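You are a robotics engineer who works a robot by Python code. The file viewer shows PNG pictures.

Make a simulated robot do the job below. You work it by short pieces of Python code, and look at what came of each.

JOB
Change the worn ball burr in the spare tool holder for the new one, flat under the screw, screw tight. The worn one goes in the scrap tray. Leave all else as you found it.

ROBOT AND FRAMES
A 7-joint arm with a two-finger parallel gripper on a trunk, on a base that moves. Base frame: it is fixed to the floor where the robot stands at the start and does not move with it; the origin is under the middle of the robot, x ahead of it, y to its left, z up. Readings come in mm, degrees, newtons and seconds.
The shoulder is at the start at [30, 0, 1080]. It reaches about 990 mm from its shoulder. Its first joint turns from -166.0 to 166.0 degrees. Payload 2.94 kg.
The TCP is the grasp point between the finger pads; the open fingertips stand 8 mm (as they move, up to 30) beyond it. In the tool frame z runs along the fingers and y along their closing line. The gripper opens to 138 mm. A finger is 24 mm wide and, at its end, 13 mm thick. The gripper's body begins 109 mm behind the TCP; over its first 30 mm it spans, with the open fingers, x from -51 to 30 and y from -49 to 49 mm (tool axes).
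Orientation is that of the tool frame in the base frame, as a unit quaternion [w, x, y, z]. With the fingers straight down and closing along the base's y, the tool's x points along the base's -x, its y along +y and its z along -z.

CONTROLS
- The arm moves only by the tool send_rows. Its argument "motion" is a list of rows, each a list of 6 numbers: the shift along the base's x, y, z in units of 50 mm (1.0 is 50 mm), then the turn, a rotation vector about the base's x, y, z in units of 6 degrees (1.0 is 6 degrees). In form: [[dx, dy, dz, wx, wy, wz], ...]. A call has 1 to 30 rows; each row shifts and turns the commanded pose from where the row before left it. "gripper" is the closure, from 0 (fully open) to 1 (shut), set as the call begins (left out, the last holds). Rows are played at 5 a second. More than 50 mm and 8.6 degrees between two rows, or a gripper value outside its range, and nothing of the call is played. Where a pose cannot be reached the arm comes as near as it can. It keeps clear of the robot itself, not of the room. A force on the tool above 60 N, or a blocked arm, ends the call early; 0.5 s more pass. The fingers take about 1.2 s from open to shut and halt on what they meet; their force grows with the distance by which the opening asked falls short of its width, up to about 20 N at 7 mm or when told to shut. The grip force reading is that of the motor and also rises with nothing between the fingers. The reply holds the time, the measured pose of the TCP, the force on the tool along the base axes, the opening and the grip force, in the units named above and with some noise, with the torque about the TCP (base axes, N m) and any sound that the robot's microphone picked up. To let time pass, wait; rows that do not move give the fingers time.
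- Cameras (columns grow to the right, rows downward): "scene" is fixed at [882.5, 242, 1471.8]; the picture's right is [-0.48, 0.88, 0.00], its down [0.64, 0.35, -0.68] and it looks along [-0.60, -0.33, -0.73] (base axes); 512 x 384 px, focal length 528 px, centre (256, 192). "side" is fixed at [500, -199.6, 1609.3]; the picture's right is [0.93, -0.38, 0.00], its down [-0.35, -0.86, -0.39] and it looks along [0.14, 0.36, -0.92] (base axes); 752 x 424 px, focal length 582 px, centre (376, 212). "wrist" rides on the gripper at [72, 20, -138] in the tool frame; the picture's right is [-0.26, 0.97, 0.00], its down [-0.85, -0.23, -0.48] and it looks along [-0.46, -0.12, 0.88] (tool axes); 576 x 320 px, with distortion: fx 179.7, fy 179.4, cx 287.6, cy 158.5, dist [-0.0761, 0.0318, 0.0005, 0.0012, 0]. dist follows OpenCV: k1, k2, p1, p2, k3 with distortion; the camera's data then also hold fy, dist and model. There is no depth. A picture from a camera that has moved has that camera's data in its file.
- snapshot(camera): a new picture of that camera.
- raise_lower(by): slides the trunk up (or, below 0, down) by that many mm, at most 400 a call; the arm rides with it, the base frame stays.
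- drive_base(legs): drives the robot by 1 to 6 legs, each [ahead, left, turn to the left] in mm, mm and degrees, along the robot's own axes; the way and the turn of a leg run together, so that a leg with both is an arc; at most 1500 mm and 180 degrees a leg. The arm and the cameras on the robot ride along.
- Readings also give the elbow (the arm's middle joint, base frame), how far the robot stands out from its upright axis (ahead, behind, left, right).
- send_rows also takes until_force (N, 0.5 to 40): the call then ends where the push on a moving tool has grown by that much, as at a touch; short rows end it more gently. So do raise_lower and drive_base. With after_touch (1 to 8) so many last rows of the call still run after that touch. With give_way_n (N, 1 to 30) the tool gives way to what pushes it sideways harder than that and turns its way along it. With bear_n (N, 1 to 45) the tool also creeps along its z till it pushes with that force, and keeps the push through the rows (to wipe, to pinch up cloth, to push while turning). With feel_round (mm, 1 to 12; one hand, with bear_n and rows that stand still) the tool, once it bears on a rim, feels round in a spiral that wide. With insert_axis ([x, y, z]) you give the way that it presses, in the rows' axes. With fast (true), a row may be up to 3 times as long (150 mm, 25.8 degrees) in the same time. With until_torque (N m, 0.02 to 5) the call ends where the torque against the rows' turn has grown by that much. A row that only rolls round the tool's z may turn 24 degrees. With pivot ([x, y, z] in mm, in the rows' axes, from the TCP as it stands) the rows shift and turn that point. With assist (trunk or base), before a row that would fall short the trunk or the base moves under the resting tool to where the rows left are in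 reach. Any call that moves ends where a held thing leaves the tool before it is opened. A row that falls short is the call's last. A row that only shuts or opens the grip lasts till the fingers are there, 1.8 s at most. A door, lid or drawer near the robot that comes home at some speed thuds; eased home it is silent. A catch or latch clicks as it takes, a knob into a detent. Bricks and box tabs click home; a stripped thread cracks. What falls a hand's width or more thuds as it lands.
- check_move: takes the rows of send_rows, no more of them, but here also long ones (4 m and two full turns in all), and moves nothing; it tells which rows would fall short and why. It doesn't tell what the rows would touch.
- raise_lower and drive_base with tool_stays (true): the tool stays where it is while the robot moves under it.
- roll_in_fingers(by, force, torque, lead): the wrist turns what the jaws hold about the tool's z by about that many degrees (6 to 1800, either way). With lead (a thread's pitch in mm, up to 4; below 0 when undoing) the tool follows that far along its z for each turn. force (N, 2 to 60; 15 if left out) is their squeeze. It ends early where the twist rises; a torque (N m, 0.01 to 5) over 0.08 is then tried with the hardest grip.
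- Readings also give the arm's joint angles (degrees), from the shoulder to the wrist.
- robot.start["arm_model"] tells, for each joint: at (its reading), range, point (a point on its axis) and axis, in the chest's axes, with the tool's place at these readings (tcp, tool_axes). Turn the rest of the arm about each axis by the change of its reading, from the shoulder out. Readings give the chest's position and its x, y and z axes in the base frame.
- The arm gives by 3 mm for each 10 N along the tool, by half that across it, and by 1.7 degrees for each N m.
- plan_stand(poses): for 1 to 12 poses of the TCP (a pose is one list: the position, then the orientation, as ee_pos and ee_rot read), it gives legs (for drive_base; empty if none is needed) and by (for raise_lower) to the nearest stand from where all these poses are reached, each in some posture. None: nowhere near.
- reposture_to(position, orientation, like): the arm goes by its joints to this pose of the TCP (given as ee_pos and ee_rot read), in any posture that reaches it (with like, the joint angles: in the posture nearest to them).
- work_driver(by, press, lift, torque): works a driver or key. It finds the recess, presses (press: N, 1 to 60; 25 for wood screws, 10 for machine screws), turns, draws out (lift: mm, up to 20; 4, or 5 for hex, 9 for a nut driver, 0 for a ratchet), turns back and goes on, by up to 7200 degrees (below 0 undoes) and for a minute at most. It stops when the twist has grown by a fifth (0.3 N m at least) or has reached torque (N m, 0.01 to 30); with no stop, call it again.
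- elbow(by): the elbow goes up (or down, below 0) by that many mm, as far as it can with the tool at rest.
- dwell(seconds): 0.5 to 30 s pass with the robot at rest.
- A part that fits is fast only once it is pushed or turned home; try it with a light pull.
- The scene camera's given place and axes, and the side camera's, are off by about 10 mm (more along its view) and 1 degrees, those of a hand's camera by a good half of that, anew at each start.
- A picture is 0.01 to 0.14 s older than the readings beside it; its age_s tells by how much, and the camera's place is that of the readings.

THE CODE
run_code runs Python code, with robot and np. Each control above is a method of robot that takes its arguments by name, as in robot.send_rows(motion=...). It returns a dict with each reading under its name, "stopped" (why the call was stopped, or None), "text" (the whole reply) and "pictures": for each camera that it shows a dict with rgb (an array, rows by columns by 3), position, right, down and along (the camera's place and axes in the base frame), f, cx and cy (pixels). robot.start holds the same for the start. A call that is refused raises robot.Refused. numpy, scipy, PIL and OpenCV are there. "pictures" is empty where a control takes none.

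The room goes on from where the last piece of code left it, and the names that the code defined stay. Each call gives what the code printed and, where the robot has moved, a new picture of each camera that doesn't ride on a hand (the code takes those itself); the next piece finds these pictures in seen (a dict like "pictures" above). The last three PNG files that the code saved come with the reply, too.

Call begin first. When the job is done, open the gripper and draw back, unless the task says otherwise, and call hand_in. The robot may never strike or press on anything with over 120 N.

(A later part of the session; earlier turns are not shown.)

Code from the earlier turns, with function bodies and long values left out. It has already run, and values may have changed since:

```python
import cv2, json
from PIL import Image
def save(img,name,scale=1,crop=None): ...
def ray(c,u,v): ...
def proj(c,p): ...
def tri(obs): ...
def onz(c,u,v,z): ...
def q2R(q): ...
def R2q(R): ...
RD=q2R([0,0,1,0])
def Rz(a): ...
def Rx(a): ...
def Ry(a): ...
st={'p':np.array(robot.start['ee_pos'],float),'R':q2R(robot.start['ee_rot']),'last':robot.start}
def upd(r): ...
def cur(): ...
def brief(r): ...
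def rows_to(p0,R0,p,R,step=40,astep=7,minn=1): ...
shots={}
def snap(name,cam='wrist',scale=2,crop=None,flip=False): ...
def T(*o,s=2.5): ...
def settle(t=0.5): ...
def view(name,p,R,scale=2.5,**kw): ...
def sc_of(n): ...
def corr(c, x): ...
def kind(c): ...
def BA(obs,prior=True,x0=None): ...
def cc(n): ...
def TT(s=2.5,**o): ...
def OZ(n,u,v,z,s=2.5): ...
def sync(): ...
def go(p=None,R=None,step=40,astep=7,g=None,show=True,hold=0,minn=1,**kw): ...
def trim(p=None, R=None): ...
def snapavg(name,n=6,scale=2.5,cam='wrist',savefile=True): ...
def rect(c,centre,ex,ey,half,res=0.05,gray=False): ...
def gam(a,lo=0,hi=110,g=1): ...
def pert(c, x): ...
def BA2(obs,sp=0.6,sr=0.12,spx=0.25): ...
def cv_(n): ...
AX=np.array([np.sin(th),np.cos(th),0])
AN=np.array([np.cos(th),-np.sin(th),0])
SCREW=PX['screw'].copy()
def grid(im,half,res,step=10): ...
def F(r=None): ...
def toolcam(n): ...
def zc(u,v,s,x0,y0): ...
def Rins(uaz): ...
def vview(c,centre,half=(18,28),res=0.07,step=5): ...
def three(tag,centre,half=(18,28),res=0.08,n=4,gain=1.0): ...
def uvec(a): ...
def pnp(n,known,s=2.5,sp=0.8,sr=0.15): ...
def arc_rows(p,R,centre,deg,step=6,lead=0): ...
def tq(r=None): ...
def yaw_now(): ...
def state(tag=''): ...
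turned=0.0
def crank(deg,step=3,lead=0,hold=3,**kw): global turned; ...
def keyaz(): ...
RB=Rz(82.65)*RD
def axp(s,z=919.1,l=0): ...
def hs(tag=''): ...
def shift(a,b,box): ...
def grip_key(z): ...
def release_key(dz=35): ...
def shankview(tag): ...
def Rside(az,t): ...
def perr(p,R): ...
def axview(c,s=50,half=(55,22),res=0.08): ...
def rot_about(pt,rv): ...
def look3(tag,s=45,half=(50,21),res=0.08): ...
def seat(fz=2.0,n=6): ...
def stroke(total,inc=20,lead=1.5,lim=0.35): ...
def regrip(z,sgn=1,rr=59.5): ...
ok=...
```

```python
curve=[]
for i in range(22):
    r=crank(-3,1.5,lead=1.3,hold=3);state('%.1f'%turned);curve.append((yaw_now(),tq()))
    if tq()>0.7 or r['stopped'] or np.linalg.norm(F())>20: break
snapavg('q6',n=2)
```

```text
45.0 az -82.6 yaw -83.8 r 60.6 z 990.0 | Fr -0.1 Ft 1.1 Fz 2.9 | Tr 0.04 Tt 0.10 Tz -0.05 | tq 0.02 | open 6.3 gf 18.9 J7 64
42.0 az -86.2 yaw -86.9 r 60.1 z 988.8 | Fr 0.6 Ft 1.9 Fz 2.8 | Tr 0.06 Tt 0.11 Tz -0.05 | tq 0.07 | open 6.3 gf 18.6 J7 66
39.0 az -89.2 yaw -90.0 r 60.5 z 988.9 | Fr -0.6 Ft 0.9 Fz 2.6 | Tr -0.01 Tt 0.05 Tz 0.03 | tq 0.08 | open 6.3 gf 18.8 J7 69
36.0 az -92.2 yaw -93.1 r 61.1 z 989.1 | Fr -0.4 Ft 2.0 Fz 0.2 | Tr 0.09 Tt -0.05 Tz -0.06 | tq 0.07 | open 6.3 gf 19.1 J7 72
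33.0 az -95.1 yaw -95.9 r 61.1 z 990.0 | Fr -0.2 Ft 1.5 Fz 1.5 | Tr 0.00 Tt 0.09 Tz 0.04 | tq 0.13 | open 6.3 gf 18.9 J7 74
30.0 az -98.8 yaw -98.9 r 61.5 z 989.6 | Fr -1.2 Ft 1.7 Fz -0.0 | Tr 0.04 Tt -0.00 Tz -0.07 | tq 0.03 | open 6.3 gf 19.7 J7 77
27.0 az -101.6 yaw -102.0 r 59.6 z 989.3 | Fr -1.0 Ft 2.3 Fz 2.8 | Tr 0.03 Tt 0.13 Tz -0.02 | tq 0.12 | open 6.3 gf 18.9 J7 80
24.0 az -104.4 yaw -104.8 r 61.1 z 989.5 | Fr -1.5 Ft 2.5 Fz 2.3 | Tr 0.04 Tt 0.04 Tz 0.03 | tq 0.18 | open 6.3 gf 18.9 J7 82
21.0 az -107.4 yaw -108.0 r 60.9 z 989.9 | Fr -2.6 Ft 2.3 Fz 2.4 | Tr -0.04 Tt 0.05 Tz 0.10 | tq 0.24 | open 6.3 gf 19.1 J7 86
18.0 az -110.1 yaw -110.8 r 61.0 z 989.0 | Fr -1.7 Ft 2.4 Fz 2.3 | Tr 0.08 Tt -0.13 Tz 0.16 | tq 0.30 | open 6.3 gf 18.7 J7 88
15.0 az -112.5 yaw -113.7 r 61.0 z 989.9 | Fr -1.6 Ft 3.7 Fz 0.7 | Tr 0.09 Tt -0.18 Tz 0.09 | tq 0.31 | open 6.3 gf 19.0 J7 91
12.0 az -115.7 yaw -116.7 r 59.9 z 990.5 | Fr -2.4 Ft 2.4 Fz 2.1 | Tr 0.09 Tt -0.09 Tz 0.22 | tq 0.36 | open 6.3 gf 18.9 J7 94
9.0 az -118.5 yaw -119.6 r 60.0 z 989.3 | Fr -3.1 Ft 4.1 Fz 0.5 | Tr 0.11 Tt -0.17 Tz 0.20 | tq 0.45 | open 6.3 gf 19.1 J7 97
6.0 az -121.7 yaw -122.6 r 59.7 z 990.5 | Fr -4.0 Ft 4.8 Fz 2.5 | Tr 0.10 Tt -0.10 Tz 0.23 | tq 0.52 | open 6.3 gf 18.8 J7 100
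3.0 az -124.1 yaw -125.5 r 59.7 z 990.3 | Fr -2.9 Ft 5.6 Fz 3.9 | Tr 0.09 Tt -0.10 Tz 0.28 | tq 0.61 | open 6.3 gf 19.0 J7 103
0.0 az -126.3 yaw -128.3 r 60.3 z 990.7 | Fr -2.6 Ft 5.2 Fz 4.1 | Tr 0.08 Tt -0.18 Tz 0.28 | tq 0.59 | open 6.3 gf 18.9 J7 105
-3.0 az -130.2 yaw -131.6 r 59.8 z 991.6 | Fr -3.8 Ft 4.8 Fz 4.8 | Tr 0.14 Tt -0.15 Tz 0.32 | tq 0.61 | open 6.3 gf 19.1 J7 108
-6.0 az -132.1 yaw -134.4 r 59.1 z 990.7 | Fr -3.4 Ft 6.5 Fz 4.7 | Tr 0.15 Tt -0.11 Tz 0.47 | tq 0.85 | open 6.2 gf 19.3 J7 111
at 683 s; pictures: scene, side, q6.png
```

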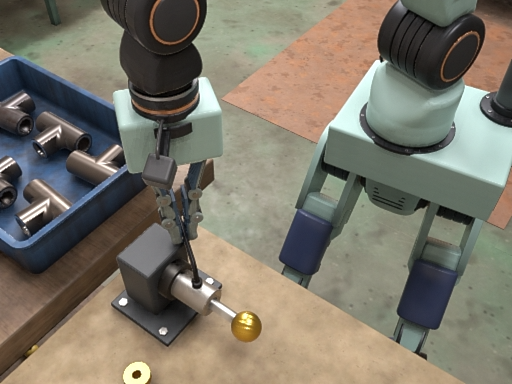

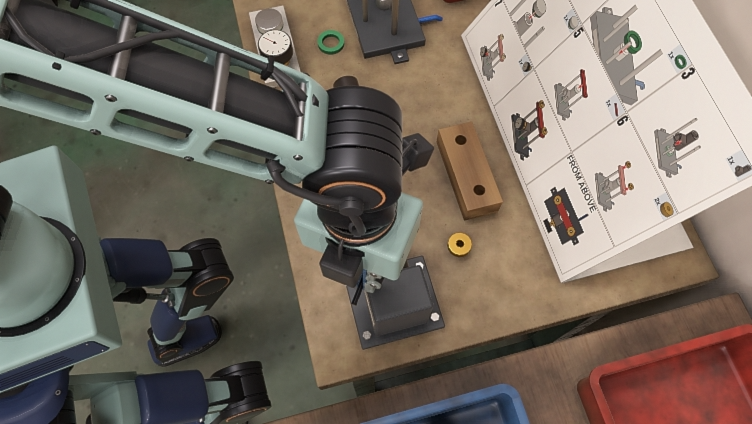

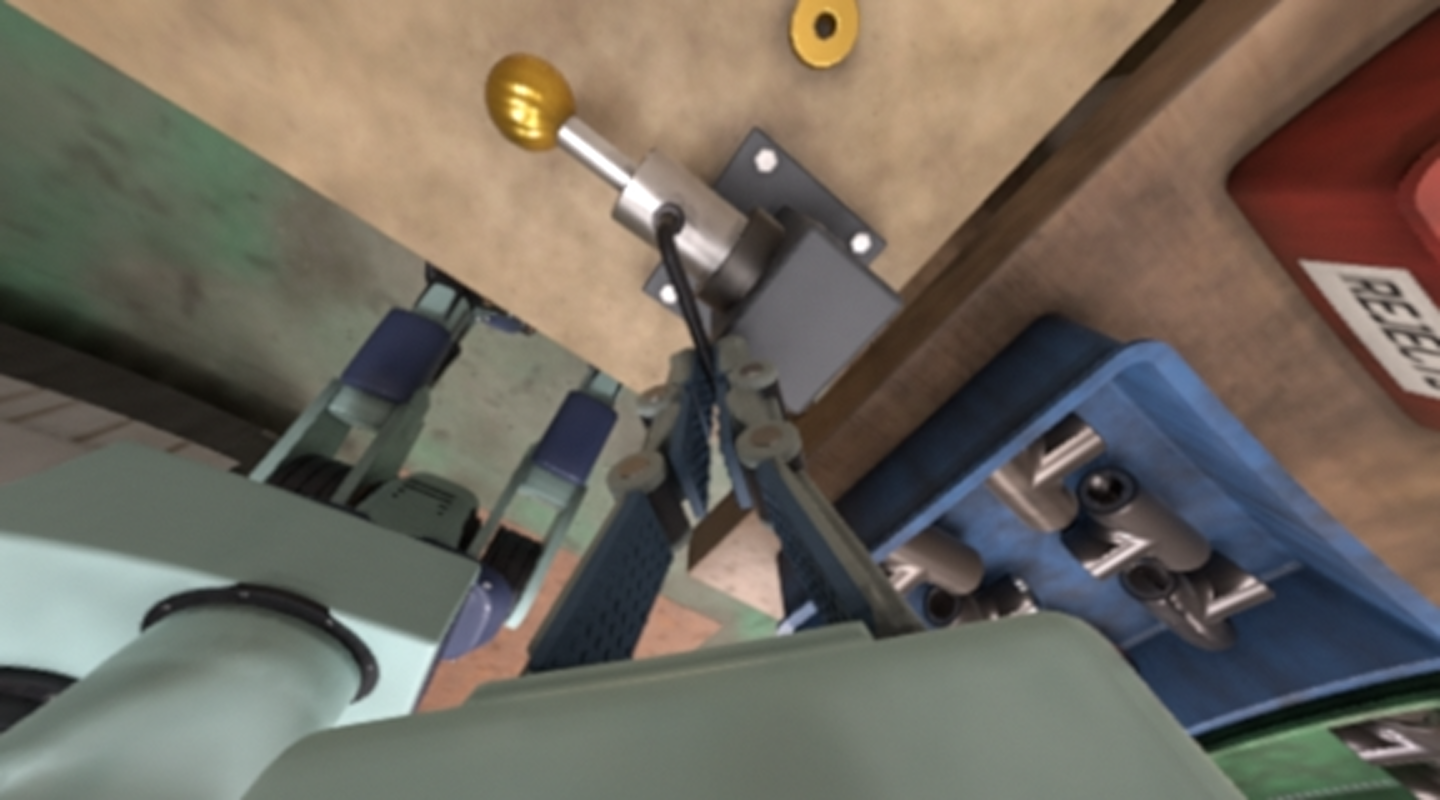

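```python
r=settle();state('rest')
for i in range(4):
    r=crank(-1.3,1.3,lead=0,hold=3);state('%.1f'%turned)
    if tq()>1.03 or r['stopped'] or np.linalg.norm(F())>22: break
r=settle(1);state('hold')
snapavg('q7',n=2)
```

```text
rest az -132.2 yaw -134.6 r 59.1 z 990.7 | Fr -3.4 Ft 6.2 Fz 4.9 | Tr 0.18 Tt -0.17 Tz 0.45 | tq 0.82 | open 6.2 gf 18.7 J7 111
-7.3 az -133.7 yaw -135.6 r 59.6 z 991.5 | Fr -4.6 Ft 7.3 Fz 4.9 | Tr 0.14 Tt -0.06 Tz 0.44 | tq 0.88 | open 6.2 gf 19.4 J7 112
-8.6 az -134.3 yaw -136.9 r 58.6 z 992.4 | Fr -4.7 Ft 6.1 Fz 6.7 | Tr 0.16 Tt -0.03 Tz 0.44 | tq 0.80 | open 6.7 gf 19.6 J7 114
-9.9 az -135.0 yaw -137.9 r 58.6 z 992.6 | Fr -4.4 Ft 7.7 Fz 7.3 | Tr 0.14 Tt -0.01 Tz 0.50 | tq 0.95 | open 6.7 gf 19.8 J7 115
-11.2 az -134.9 yaw -139.4 r 57.9 z 992.5 | Fr -5.4 Ft 9.6 Fz 7.5 | Tr 0.17 Tt 0.06 Tz 0.53 | tq 1.08 | open 7.3 gf 19.5 J7 116
hold az -134.9 yaw -139.4 r 57.9 z 992.5 | Fr -5.3 Ft 9.7 Fz 7.4 | Tr 0.17 Tt 0.06 Tz 0.50 | tq 1.06 | open 7.3 gf 19.8 J7 116
at 688 s; pictures: scene, side, q7.png
```

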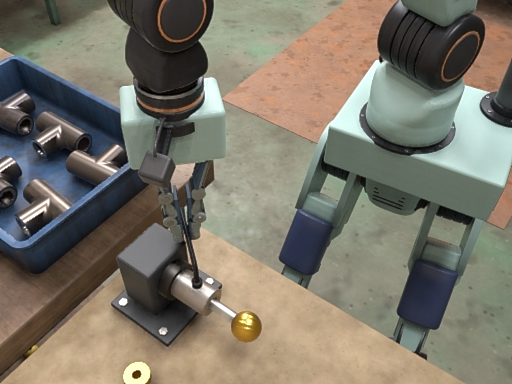

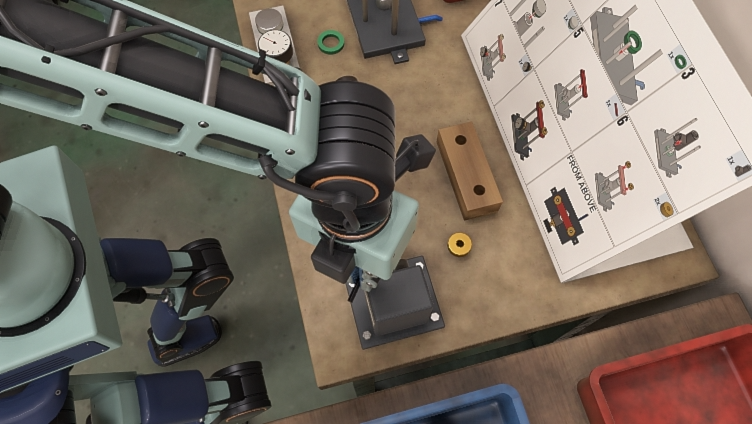

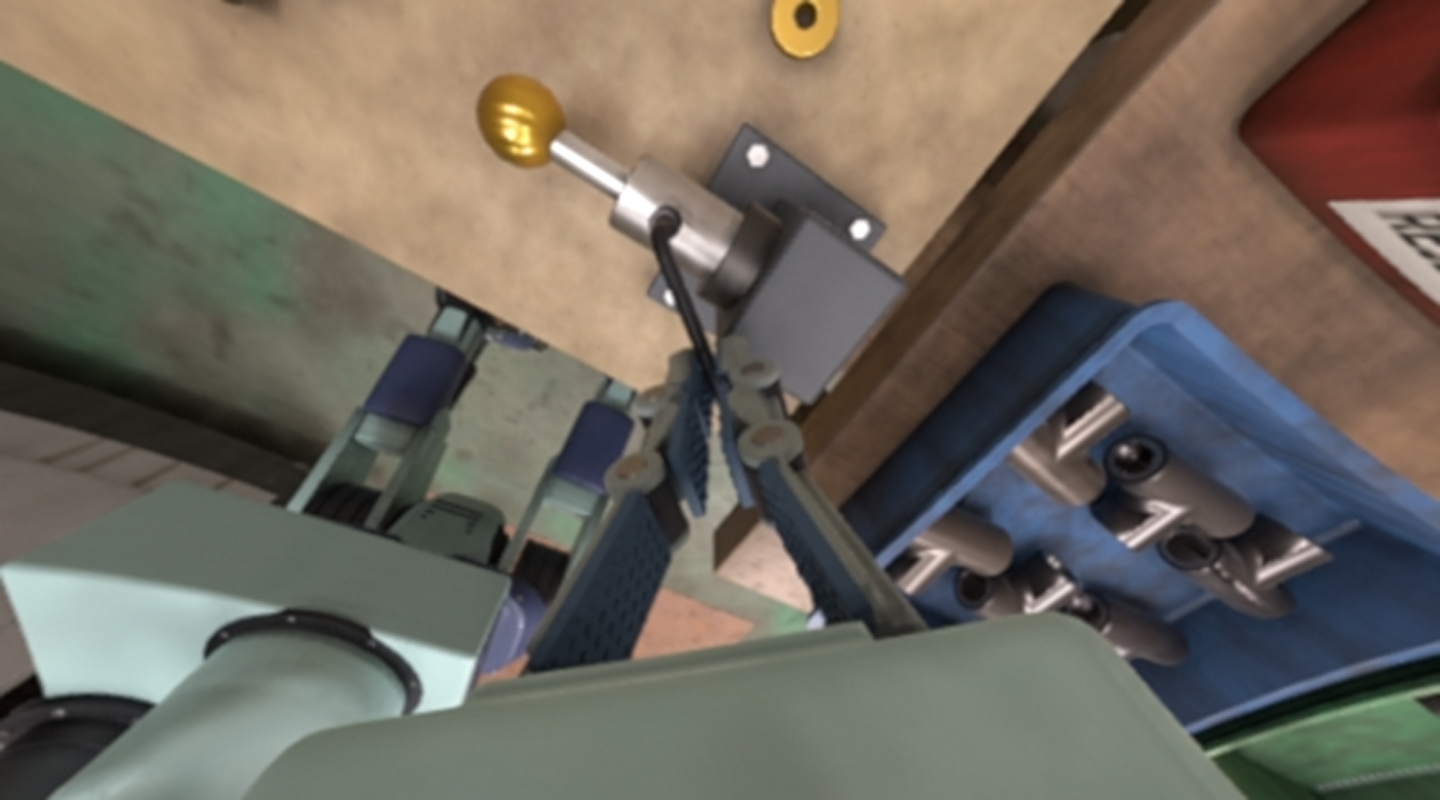

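```python
for i in range(4):
    r=crank(2,2,lead=0,hold=3);state('%.1f'%turned)
    if tq()<0.35: break
go(g=0.9,hold=3,show=False);state()
go(g=0.8,hold=3,show=False);state()
sync();go(st['p']+[0,0,38],step=5,until_force=3,show=False);settle()
snapavg('q8',n=3);snapavg('q8scene',cam='scene',n=4,savefile=False);snapavg('q8side',cam='side',n=4,savefile=False)
save(shots['q8scene']['rgb'],'ms.png',8,(140,190,280,350))
```

```text
-9.2 az -134.3 yaw -137.4 r 58.9 z 993.0 | Fr -4.5 Ft 6.2 Fz 7.7 | Tr 0.13 Tt 0.02 Tz 0.49 | tq 0.86 | open 6.8 gf 19.4 J7 114
-7.2 az -133.7 yaw -135.6 r 59.3 z 991.6 | Fr -5.3 Ft 4.4 Fz 8.5 | Tr 0.06 Tt 0.20 Tz 0.42 | tq 0.68 | open 6.6 gf 19.6 J7 112
-5.2 az -132.0 yaw -133.8 r 59.0 z 992.8 | Fr -4.1 Ft 2.3 Fz 8.7 | Tr 0.03 Tt 0.28 Tz 0.27 | tq 0.41 | open 6.0 gf 19.1 J7 110
-3.2 az -131.0 yaw -132.4 r 59.6 z 990.7 | Fr -4.1 Ft 1.8 Fz 6.0 | Tr 0.06 Tt 0.25 Tz 0.10 | tq 0.21 | open 6.0 gf 18.9 J7 108
 az -130.7 yaw -132.1 r 59.4 z 990.9 | Fr -0.0 Ft 0.3 Fz 0.1 | Tr -0.03 Tt 0.00 Tz -0.03 | tq -0.01 | open 14.0 gf 0.0 J7 108
 az -130.7 yaw -132.1 r 59.4 z 990.9 | Fr 0.1 Ft 0.0 Fz -0.0 | Tr -0.01 Tt 0.00 Tz 0.00 | tq 0.00 | open 28.1 gf 0.1 J7 108
at 698 s; pictures: scene, side, q8.png, ms.png
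```

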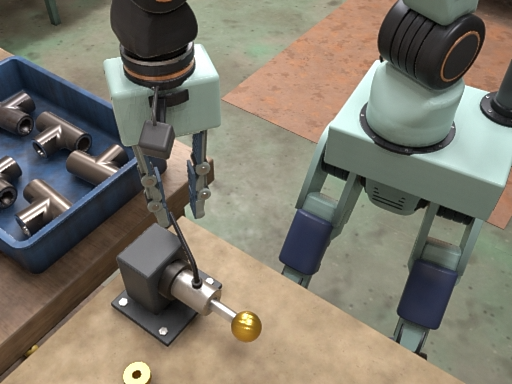

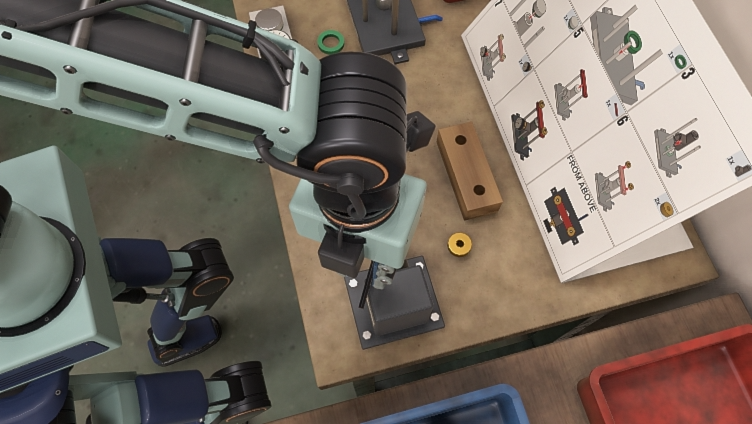

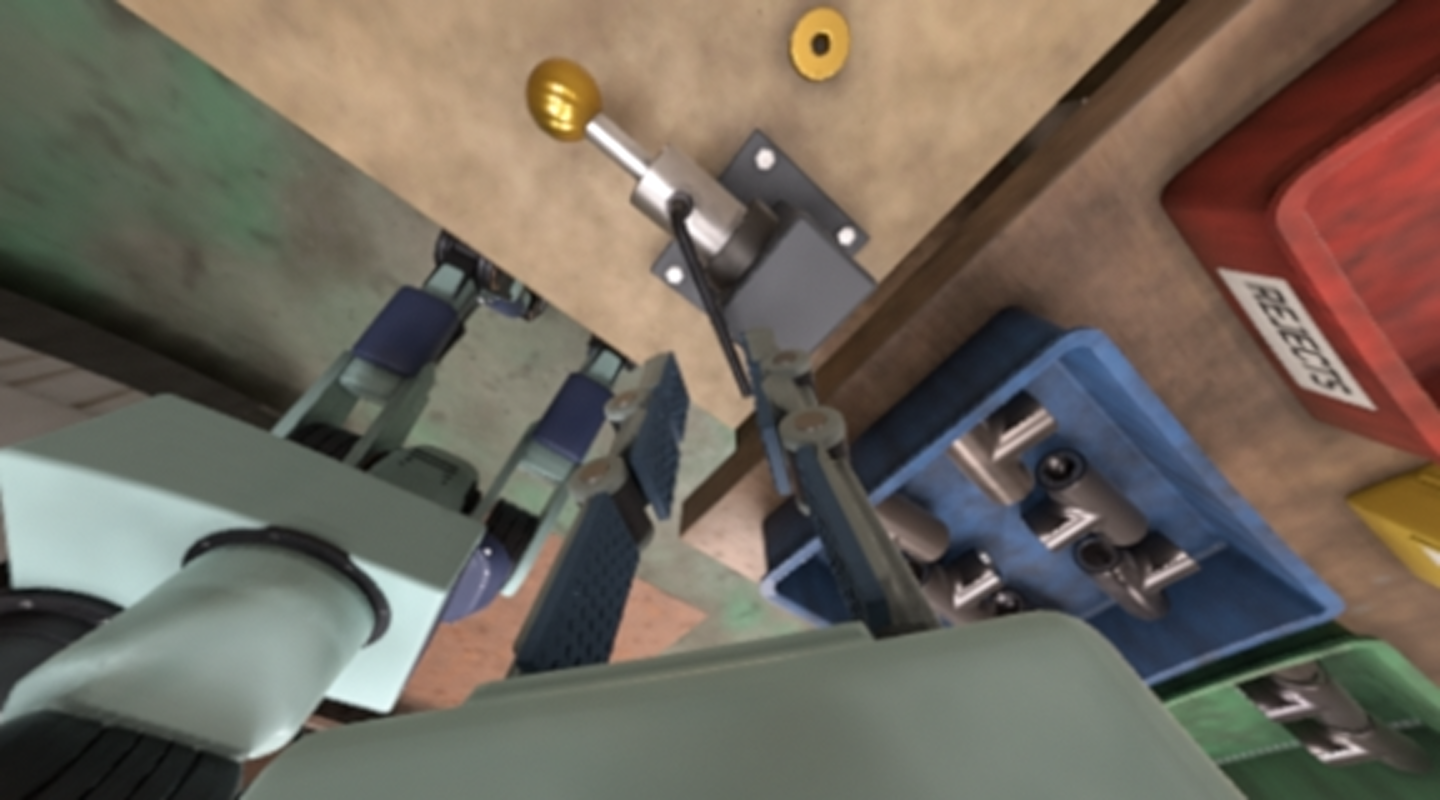

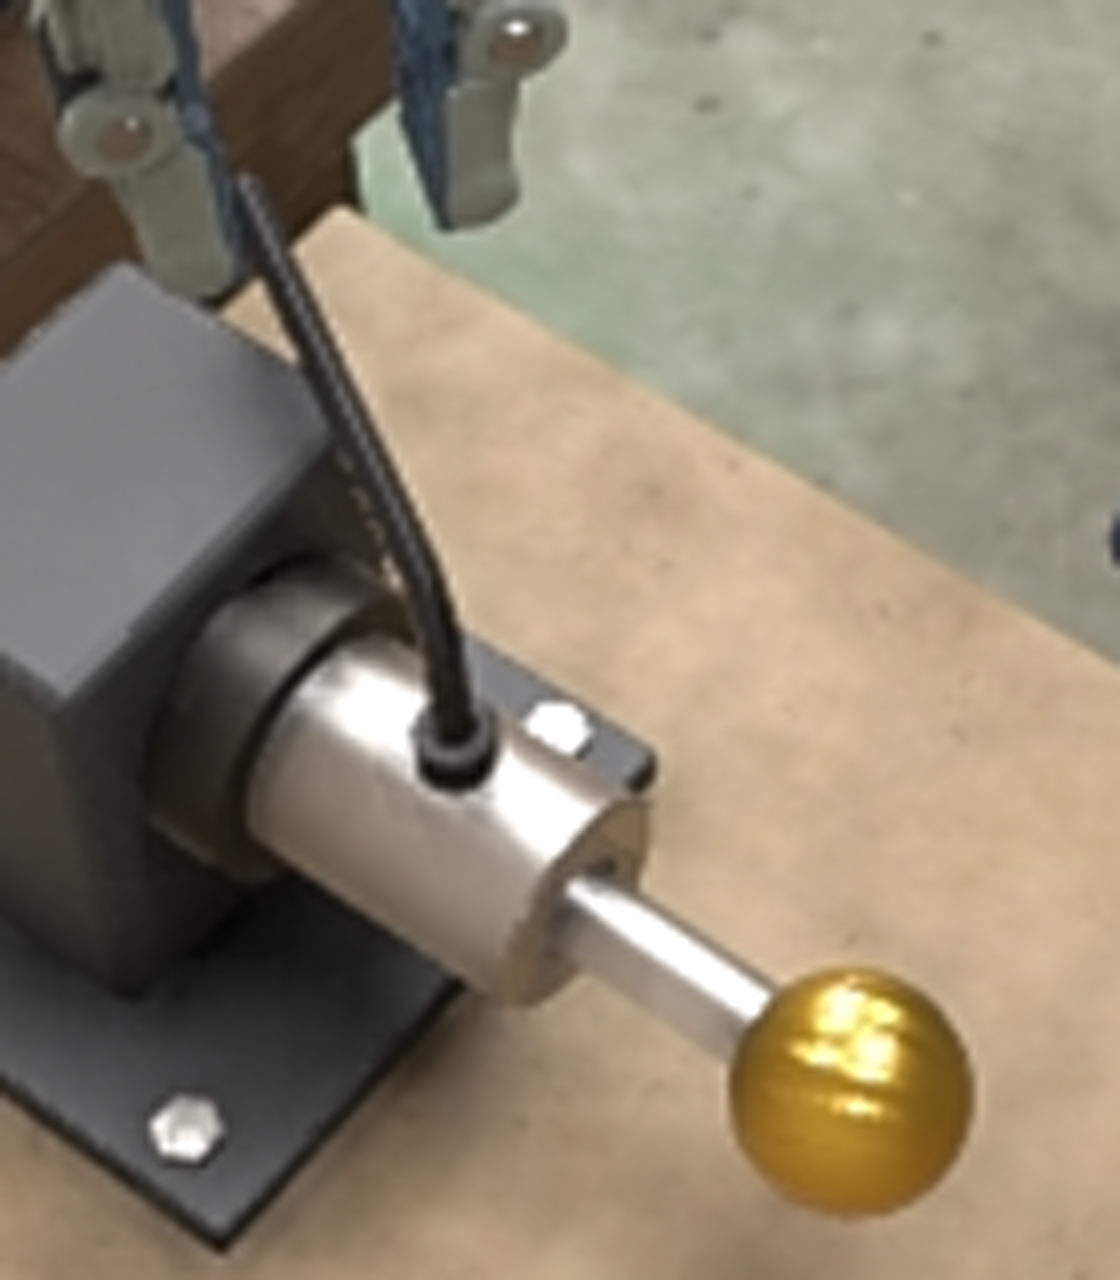

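```python
go([570,20,1045],Rz(-60)*RD,step=20,show=False)
go(axp(40,1040),Rz(10)*RD,step=20,show=False)
go(axp(40,1035),RB,step=20,show=False)
sync()
go(axp(40,965),RB,step=10,until_force=4,show=False)
r=go(axp(40,937.5),RB,step=4,until_force=3,show=False);settle();hs()
r=go(g=0.87,hold=3,show=False)
r=go(g=1.0,hold=4,show=False);hs()
snapavg('v0',n=3,savefile=False)
tot=0
for i in range(5):
    r=go(st['p']+AX*1.7,step=1,hold=4,show=False);hs();tot+=1.7
    if F()@AX<-9: break
snapavg('v1',n=3,savefile=False)
r=go(st['p']-AX*tot,step=1.5,hold=4,show=False);hs()
snapavg('v2',n=3,savefile=False)
for n in ['v1','v2']: print(n,shift('v0',n,(298,58,324,86)),shift('v0',n,(278,165,300,198)))
```

```text
s 41.1 l -0.1 z 938.0 | Fa 0.1 Fl 0.0 Fz -0.0 | Ta -0.01 Tl -0.02 Tz -0.02 | open 28.1 gf 0.2
 s 41.1 l 0.7 z 938.1 | Fa 1.0 Fl 1.8 Fz 0.2 | Ta -0.02 Tl 0.00 Tz 0.02 | open 13.3 gf 19.9
 s 41.1 l 0.7 z 938.0 | Fa -2.8 Fl 3.0 Fz 0.1 | Ta -0.05 Tl -0.00 Tz 0.07 | open 13.3 gf 20.0
 s 43.4 l 0.1 z 938.1 | Fa -3.3 Fl 2.7 Fz 0.1 | Ta -0.07 Tl -0.06 Tz 0.08 | open 13.3 gf 19.8
 s 42.9 l 0.4 z 937.9 | Fa -3.5 Fl 2.5 Fz -0.1 | Ta -0.10 Tl -0.04 Tz 0.05 | open 13.3 gf 19.7
 s 42.9 l 0.4 z 937.9 | Fa -5.7 Fl 2.8 Fz 0.0 | Ta -0.02 Tl -0.04 Tz 0.06 | open 13.3 gf 20.2
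 s 42.9 l 0.4 z 937.9 | Fa -8.5 Fl 2.2 Fz 0.0 | Ta -0.06 Tl -0.03 Tz 0.06 | open 13.3 gf 20.2
 s 42.9 l 0.2 z 938.1 | Fa 3.1 Fl 3.5 Fz -0.4 | Ta -0.08 Tl 0.03 Tz 0.11 | open 13.3 gf 19.6
v1 [-0.45 -2.52] [-0.02 -0.03]
v2 [-0.24 -1.25] [-0.01 -0.01]
at 722 s; pictures: scene, side
```

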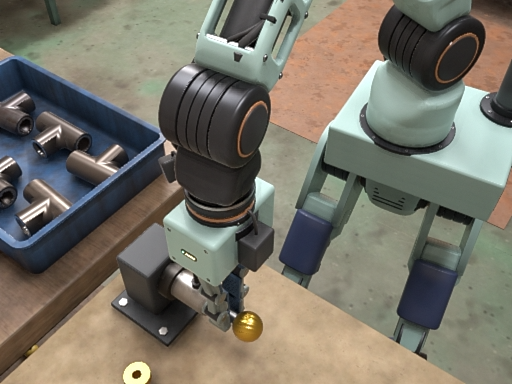

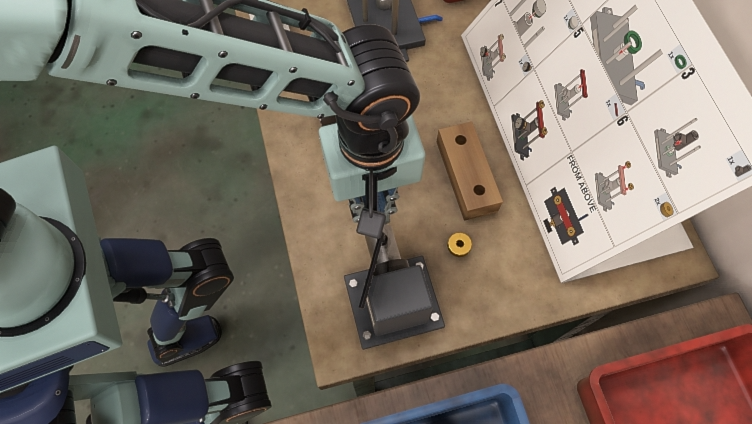

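```python
for i in range(6):
    f=F();dl=np.clip((f@AN)/5,-0.5,0.5)
    r=go(st['p']-AX*1.3+AN*dl,step=1.3,hold=4,show=False);hs()
    snapavg('v3',n=3,savefile=False);print('   ',shift('v0','v3',(298,58,324,86)))
    if F()@AX>8: break
r=go(st['p']+AX*3.5,step=1.3,hold=4,show=False);hs()
def meanT(n=6):
    T=[];f=[]
    for i in range(n):
        r=settle(0.5);T.append(r['ft_torque']);f.append(F())
    T=np.mean(T,0);f=np.mean(f,0);p=cur()[0];c=axp((p-SCREW)@AX)
    return float((T+np.cross((p-c)/1000,f))@AX),f
roll=0
def rollby(a):
    global roll
    c=st['p']+[0,0,-18.7];p,R=rot_about(c,AX*a);go(p,R,astep=1,hold=2,show=False);roll+=a
    t,f=meanT(4);print('roll',roll,'T %.3f'%t,'F',f@AX,f@AN,f[2]);return t
print(meanT(4))
for i in range(5):
    if abs(rollby(2))>0.12: break
```

```text
s 40.8 l -0.2 z 939.0 | Fa 3.4 Fl 2.3 Fz 1.9 | Ta -0.04 Tl -0.03 Tz 0.06 | open 13.3 gf 20.2
    [0.18 0.1 ]
 s 40.8 l -0.1 z 939.1 | Fa 6.8 Fl 0.7 Fz 0.6 | Ta -0.01 Tl -0.04 Tz 0.01 | open 13.3 gf 19.5
    [0.04 0.08]
 s 40.7 l -0.1 z 939.0 | Fa 9.7 Fl 0.8 Fz 2.9 | Ta 0.02 Tl 0.05 Tz 0.01 | open 13.3 gf 19.7
    [ 0.14 -0.01]
 s 40.8 l -0.1 z 939.0 | Fa 2.9 Fl 1.1 Fz 0.3 | Ta -0.03 Tl 0.00 Tz 0.05 | open 13.3 gf 19.8
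(-0.0015246837205651748, array([1.76, 2.58, 0.23]))
roll 2 T -0.014 F 2.635519754610277 1.202720093396209 0.13749999999999998
roll 4 T -0.050 F 3.070852752355146 1.4314069558839027 0.042499999999999996
roll 6 T -0.022 F 3.185392423750556 1.3032004284501115 0.3225
roll 8 T -0.053 F 2.8241168489863147 1.2187243426105878 2.505
roll 10 T -0.063 F 2.7845376471585137 0.9314270457512641 0.4
at 744 s; pictures: scene, side
```

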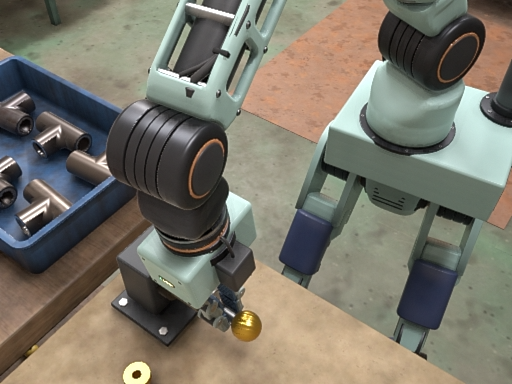

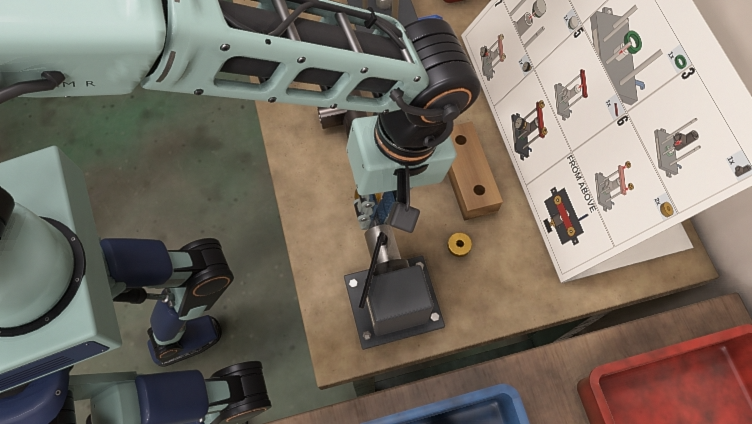

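```python
for i in range(7):
    if abs(rollby(2.5))>0.13: break
snapavg('v4',n=3)
```

```text
roll 12.5 T -0.074 F 0.1652303713109775 0.30385880667908327 -0.012499999999999997
roll 15.0 T -0.101 F 1.3903115620375464 2.3363344710175205 -0.06
roll 17.5 T -0.103 F -0.0444849332560865 0.3586378266625002 0.029999999999999985
roll 20.0 T -0.073 F 1.30616828187795 2.3875195118398516 -0.14250000000000002
roll 22.5 T -0.094 F -0.0021953284016716216 0.862366761032224 -0.10749999999999998
roll 25.0 T -0.095 F 0.5285474926665602 1.303090095885888 0.02250000000000001
roll 27.5 T -0.108 F 0.4957735040840598 0.8535894110450368 -0.6875
at 766 s; pictures: scene, side, v4.png
```

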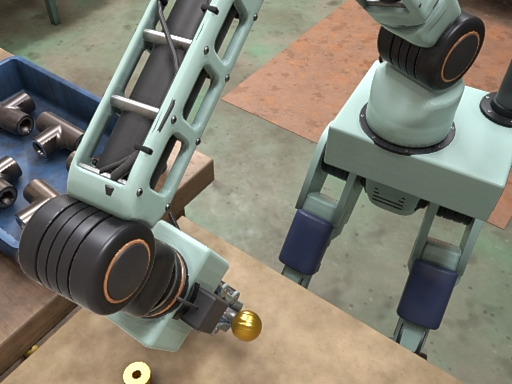

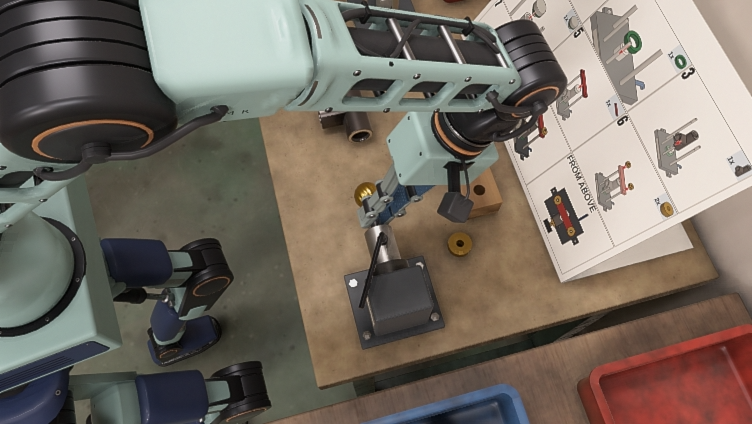

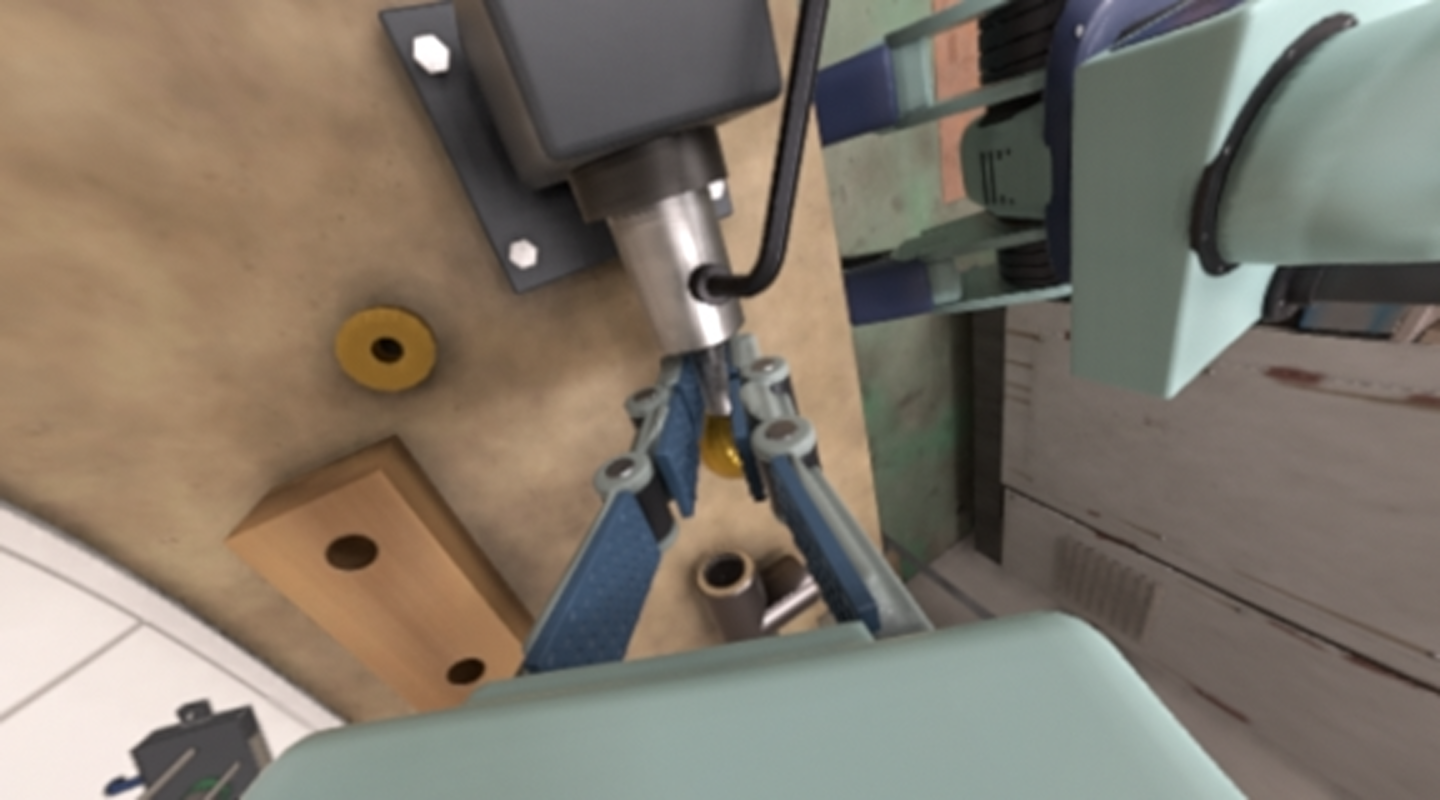

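```python
def ballimg(c,res=0.16):
    c=cc(c);c0=axp(72.3);d=c0-c['position'];d/=np.linalg.norm(d)
    ex=AX-d*(AX@d);ex/=np.linalg.norm(ex);ey=np.cross(d,ex)
    if ey@AN<0: ey=-ey
    return np.clip(rect(c,c0,ex,ey,18,res),0,255).astype(np.uint8)
def lab(im,t):
    im=im.copy();cv2.putText(im,t,(3,14),0,0.5,(0,255,255),1);return im
seq=[('q1',shots['q1scene']),('q8',shots['q8scene'])]
seq.append(('%.1f'%roll,snapavg('b_%.1f'%roll,cam='scene',n=5,savefile=False)))
TL=[]
for i in range(15):
    t=rollby(-2.5);TL.append((roll,t))
    seq.append(('%.1f'%roll,snapavg('b_%.1f'%roll,cam='scene',n=5,savefile=False)))
ims=[lab(ballimg(c),t) for t,c in seq]
Image.fromarray(np.vstack([np.hstack(ims[i:i+6]) for i in range(0,18,6)])).save('kk.png')
```

```text
roll 25.0 T -0.060 F 1.9247632031721749 2.063217841555852 -0.020000000000000004
roll 22.5 T -0.048 F 1.4080732282946138 2.2004456443547933 -0.135
roll 20.0 T -0.029 F 1.874128932804388 2.1983054822352344 0.27499999999999997
roll 17.5 T -0.026 F 1.9552886788806416 2.729789814663612 -0.0625
roll 15.0 T -0.008 F 1.6062553487920197 2.525261125998067 0.1125
roll 12.5 T -0.020 F 2.271871090840435 2.4091547784655702 0.0049999999999999975
roll 10.0 T -0.001 F 2.3074800585811155 2.0012476181748453 -0.235
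roll 7.5 T 0.014 F 3.436610390756033 3.3680283953891577 0.017499999999999998
roll 5.0 T 0.005 F 3.7662796826208984 3.7741911189388673 -0.01
roll 2.5 T 0.024 F 4.9362010900969295 3.2098861036064643 0.019999999999999997
roll 0.0 T 0.023 F 3.1597881863033863 3.469274220596803 1.3375000000000001
roll -2.5 T 0.023 F 4.491691771910909 2.4605954617018693 0.024999999999999994
roll -5.0 T 0.033 F 2.760984691528939 3.77782854734606 -0.047499999999999994
roll -7.5 T 0.080 F 3.1633789203890537 3.67298874297733 -0.09999999999999999
roll -10.0 T 0.096 F 4.7816235717965565 2.5391499104305644 -0.09499999999999999
at 812 s; pictures: scene, side, kk.png
```

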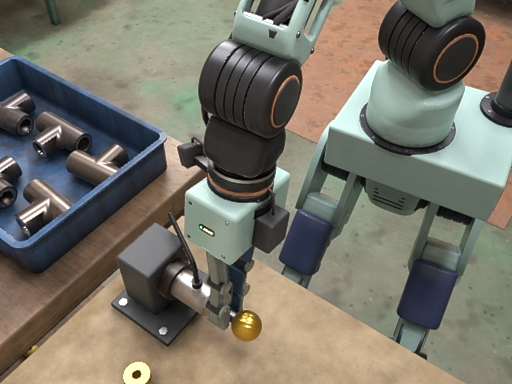

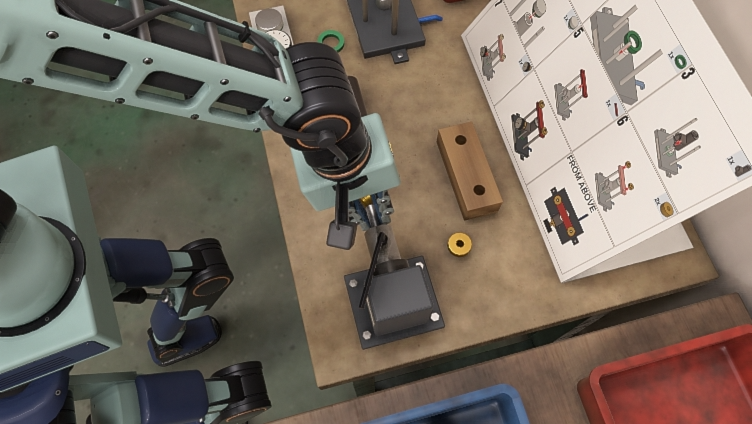

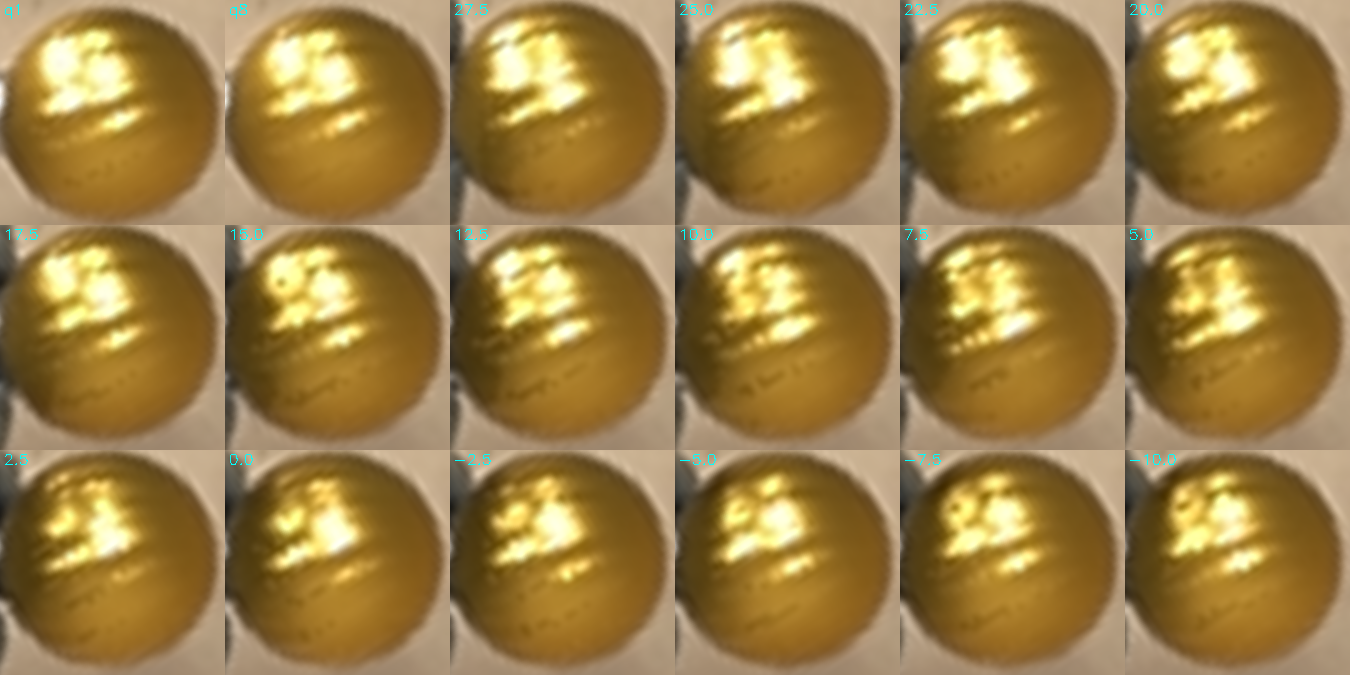

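```python
seq=[('%.1f'%roll,shots['b_%.1f'%roll])]
for i in range(8):
    t=rollby(-2.5);TL.append((roll,t))
    seq.append(('%.1f'%roll,snapavg('b_%.1f'%roll,cam='scene',n=5,savefile=False)))
    if t>0.2: break
ims=[lab(ballimg(c),t) for t,c in seq]
while len(ims)%5: ims.append(ims[0]*0)
Image.fromarray(np.vstack([np.hstack(ims[i:i+5]) for i in range(0,len(ims),5)])).save('kk.png')
```

```text
roll -12.5 T 0.098 F 4.902223700001702 2.848765573918222 0.010000000000000004
roll -15.0 T 0.118 F 5.407944241565824 2.997793201692714 0.0050000000000000044
roll -17.5 T 0.128 F 5.800318778021004 3.4210746956675644 -0.11250000000000002
roll -20.0 T 0.137 F 4.37332970280946 6.037629382508048 6.938893903907228e-18
roll -22.5 T 0.124 F 3.4213391809412133 5.1647453430887085 0.052500000000000005
roll -25.0 T 0.104 F 4.428058783395934 5.523906716336738 -0.012500000000000011
roll -27.5 T 0.112 F 5.091080226588715 6.247532182905295 -0.1225
roll -30.0 T 0.142 F 5.798407579167985 5.145488392353757 -0.0475
at 837 s; pictures: scene, side, kk.png
```

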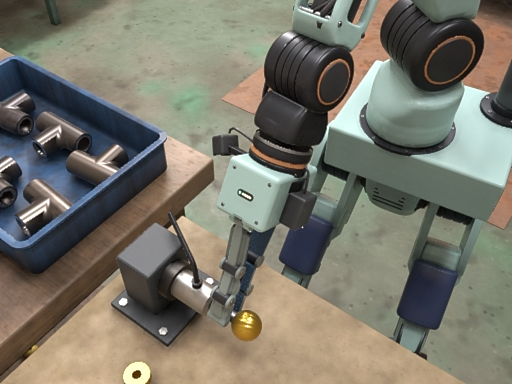

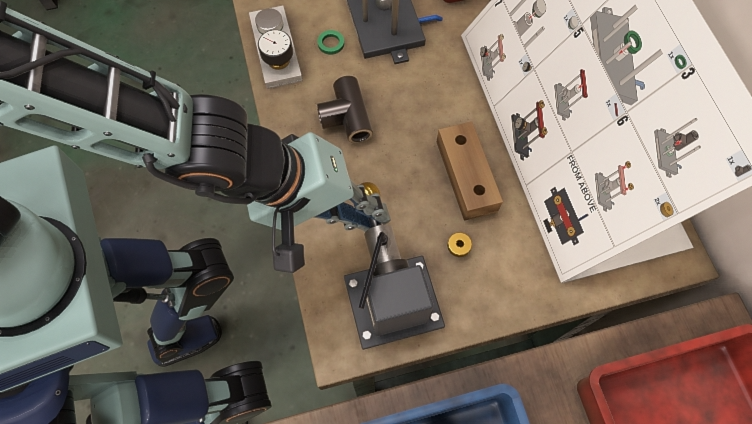

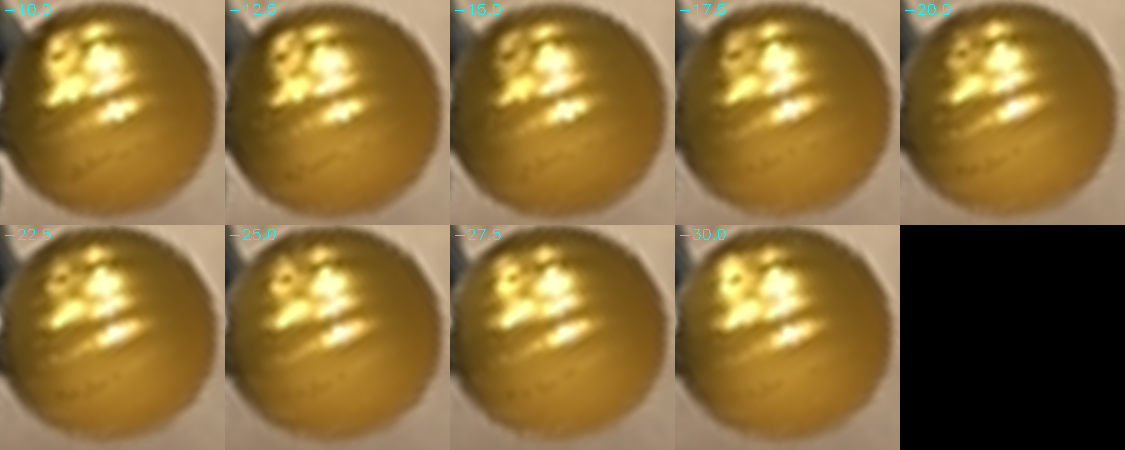

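```python
def relieve():
    f=F();y=st['R'].apply([0,1,0]);dp=y*np.clip((f@y)/4,-0.6,0.6)*(abs(f@y)>1.5)+AX*np.clip((f@AX-3)/3,-0.5,0.5)*(abs(f@AX-3)>1.5)
    st_p=st['p']+dp
    if dp.any(): go(st_p,show=False,hold=2)
def rollby(a,n=3):
    global roll
    relieve()
    c=st['p']+st['R'].apply([0,0,19]);p,R=rot_about(c,AX*a);go(p,R,astep=1,hold=2,show=False);roll+=a
    t,f=meanT(n);print('roll',roll,'T %.3f'%t,'F %.1f %.1f %.1f'%(f@AX,f@AN,f[2]));return t
seq=[('%.1f'%roll,shots['b_%.1f'%roll])]
for i in range(17):
    t=rollby(3)
    seq.append(('%.1f'%roll,snapavg('f_%.1f'%roll,cam='scene',n=5,savefile=False)))
    if abs(t)>0.25 or np.linalg.norm(F())>12: break
ims=[lab(ballimg(c),t) for t,c in seq]
while len(ims)%6: ims.append(ims[0]*0)
Image.fromarray(np.vstack([np.hstack(ims[i:i+6]) for i in range(0,len(ims),6)])).save('kk.png')
```

```text
roll -27.0 T 0.079 F 3.5 5.5 -1.2
roll -24.0 T 0.062 F 4.8 4.0 -0.1
roll -21.0 T 0.043 F 3.9 2.3 -0.5
roll -18.0 T 0.004 F 2.9 1.2 -0.5
roll -15.0 T 0.007 F 3.2 1.1 -4.0
roll -12.0 T 0.037 F 2.1 2.2 -2.1
roll -9.0 T 0.004 F 3.6 1.3 -1.7
roll -6.0 T -0.012 F 2.1 1.6 -5.6
roll -3.0 T 0.005 F 0.6 0.1 -5.8
roll 0.0 T -0.022 F 2.3 1.4 -6.4
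roll 3.0 T -0.038 F 1.9 2.0 -5.7
roll 6.0 T -0.058 F 1.9 2.0 -5.9
roll 9.0 T -0.047 F 0.5 0.1 -5.9
roll 12.0 T -0.093 F 1.8 1.7 -6.4
roll 15.0 T -0.077 F 0.3 0.7 -2.9
roll 18.0 T -0.081 F 1.6 2.3 -3.3
roll 21.0 T -0.070 F 3.4 -0.0 -3.3
at 892 s; pictures: scene, side, kk.png
```

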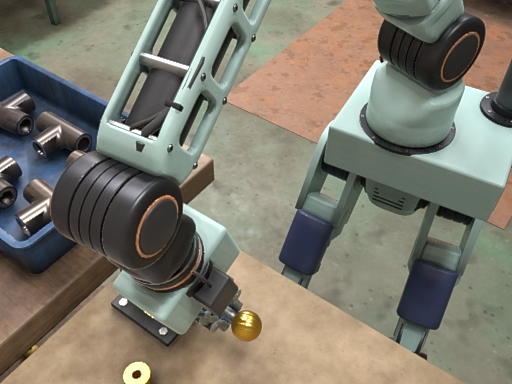

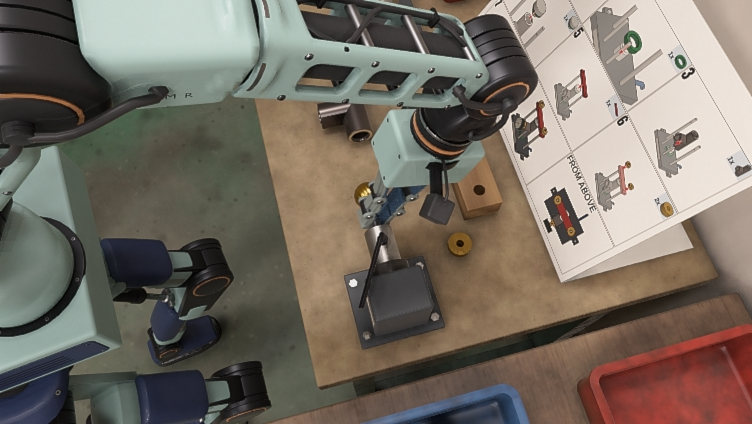

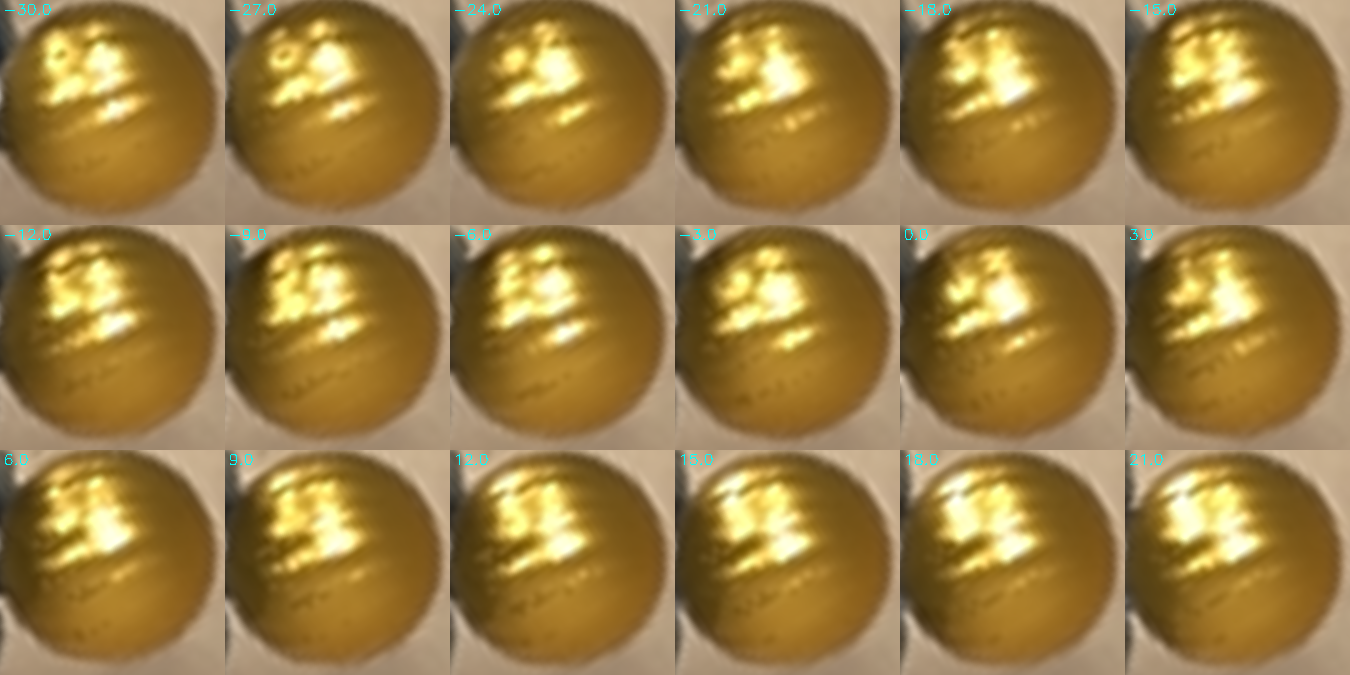

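```python
seq=[('ref b10',shots['b_10.0']),('ref f-12',shots['f_-12.0'])]
for i in range(6):
    t=rollby(-3)
    seq.append(('%.1f'%roll,snapavg('c_%.1f'%roll,cam='scene',n=5,savefile=False)))
ims=[lab(ballimg(c),t) for t,c in seq]
while len(ims)%4: ims.append(ims[0]*0)
Image.fromarray(np.vstack([np.hstack(ims[i:i+4]) for i in range(0,len(ims),4)])).save('kk.png')
```

```text
roll 18.0 T -0.041 F 3.4 -0.0 -3.0
roll 15.0 T -0.014 F 5.6 -1.0 -2.8
roll 12.0 T 0.013 F 4.3 -1.8 -2.9
roll 9.0 T -0.011 F 3.3 -1.1 -0.7
roll 6.0 T 0.004 F 4.3 -2.6 -0.6
roll 3.0 T 0.020 F 2.5 -1.7 -0.3
at 909 s; pictures: scene, side, kk.png
```

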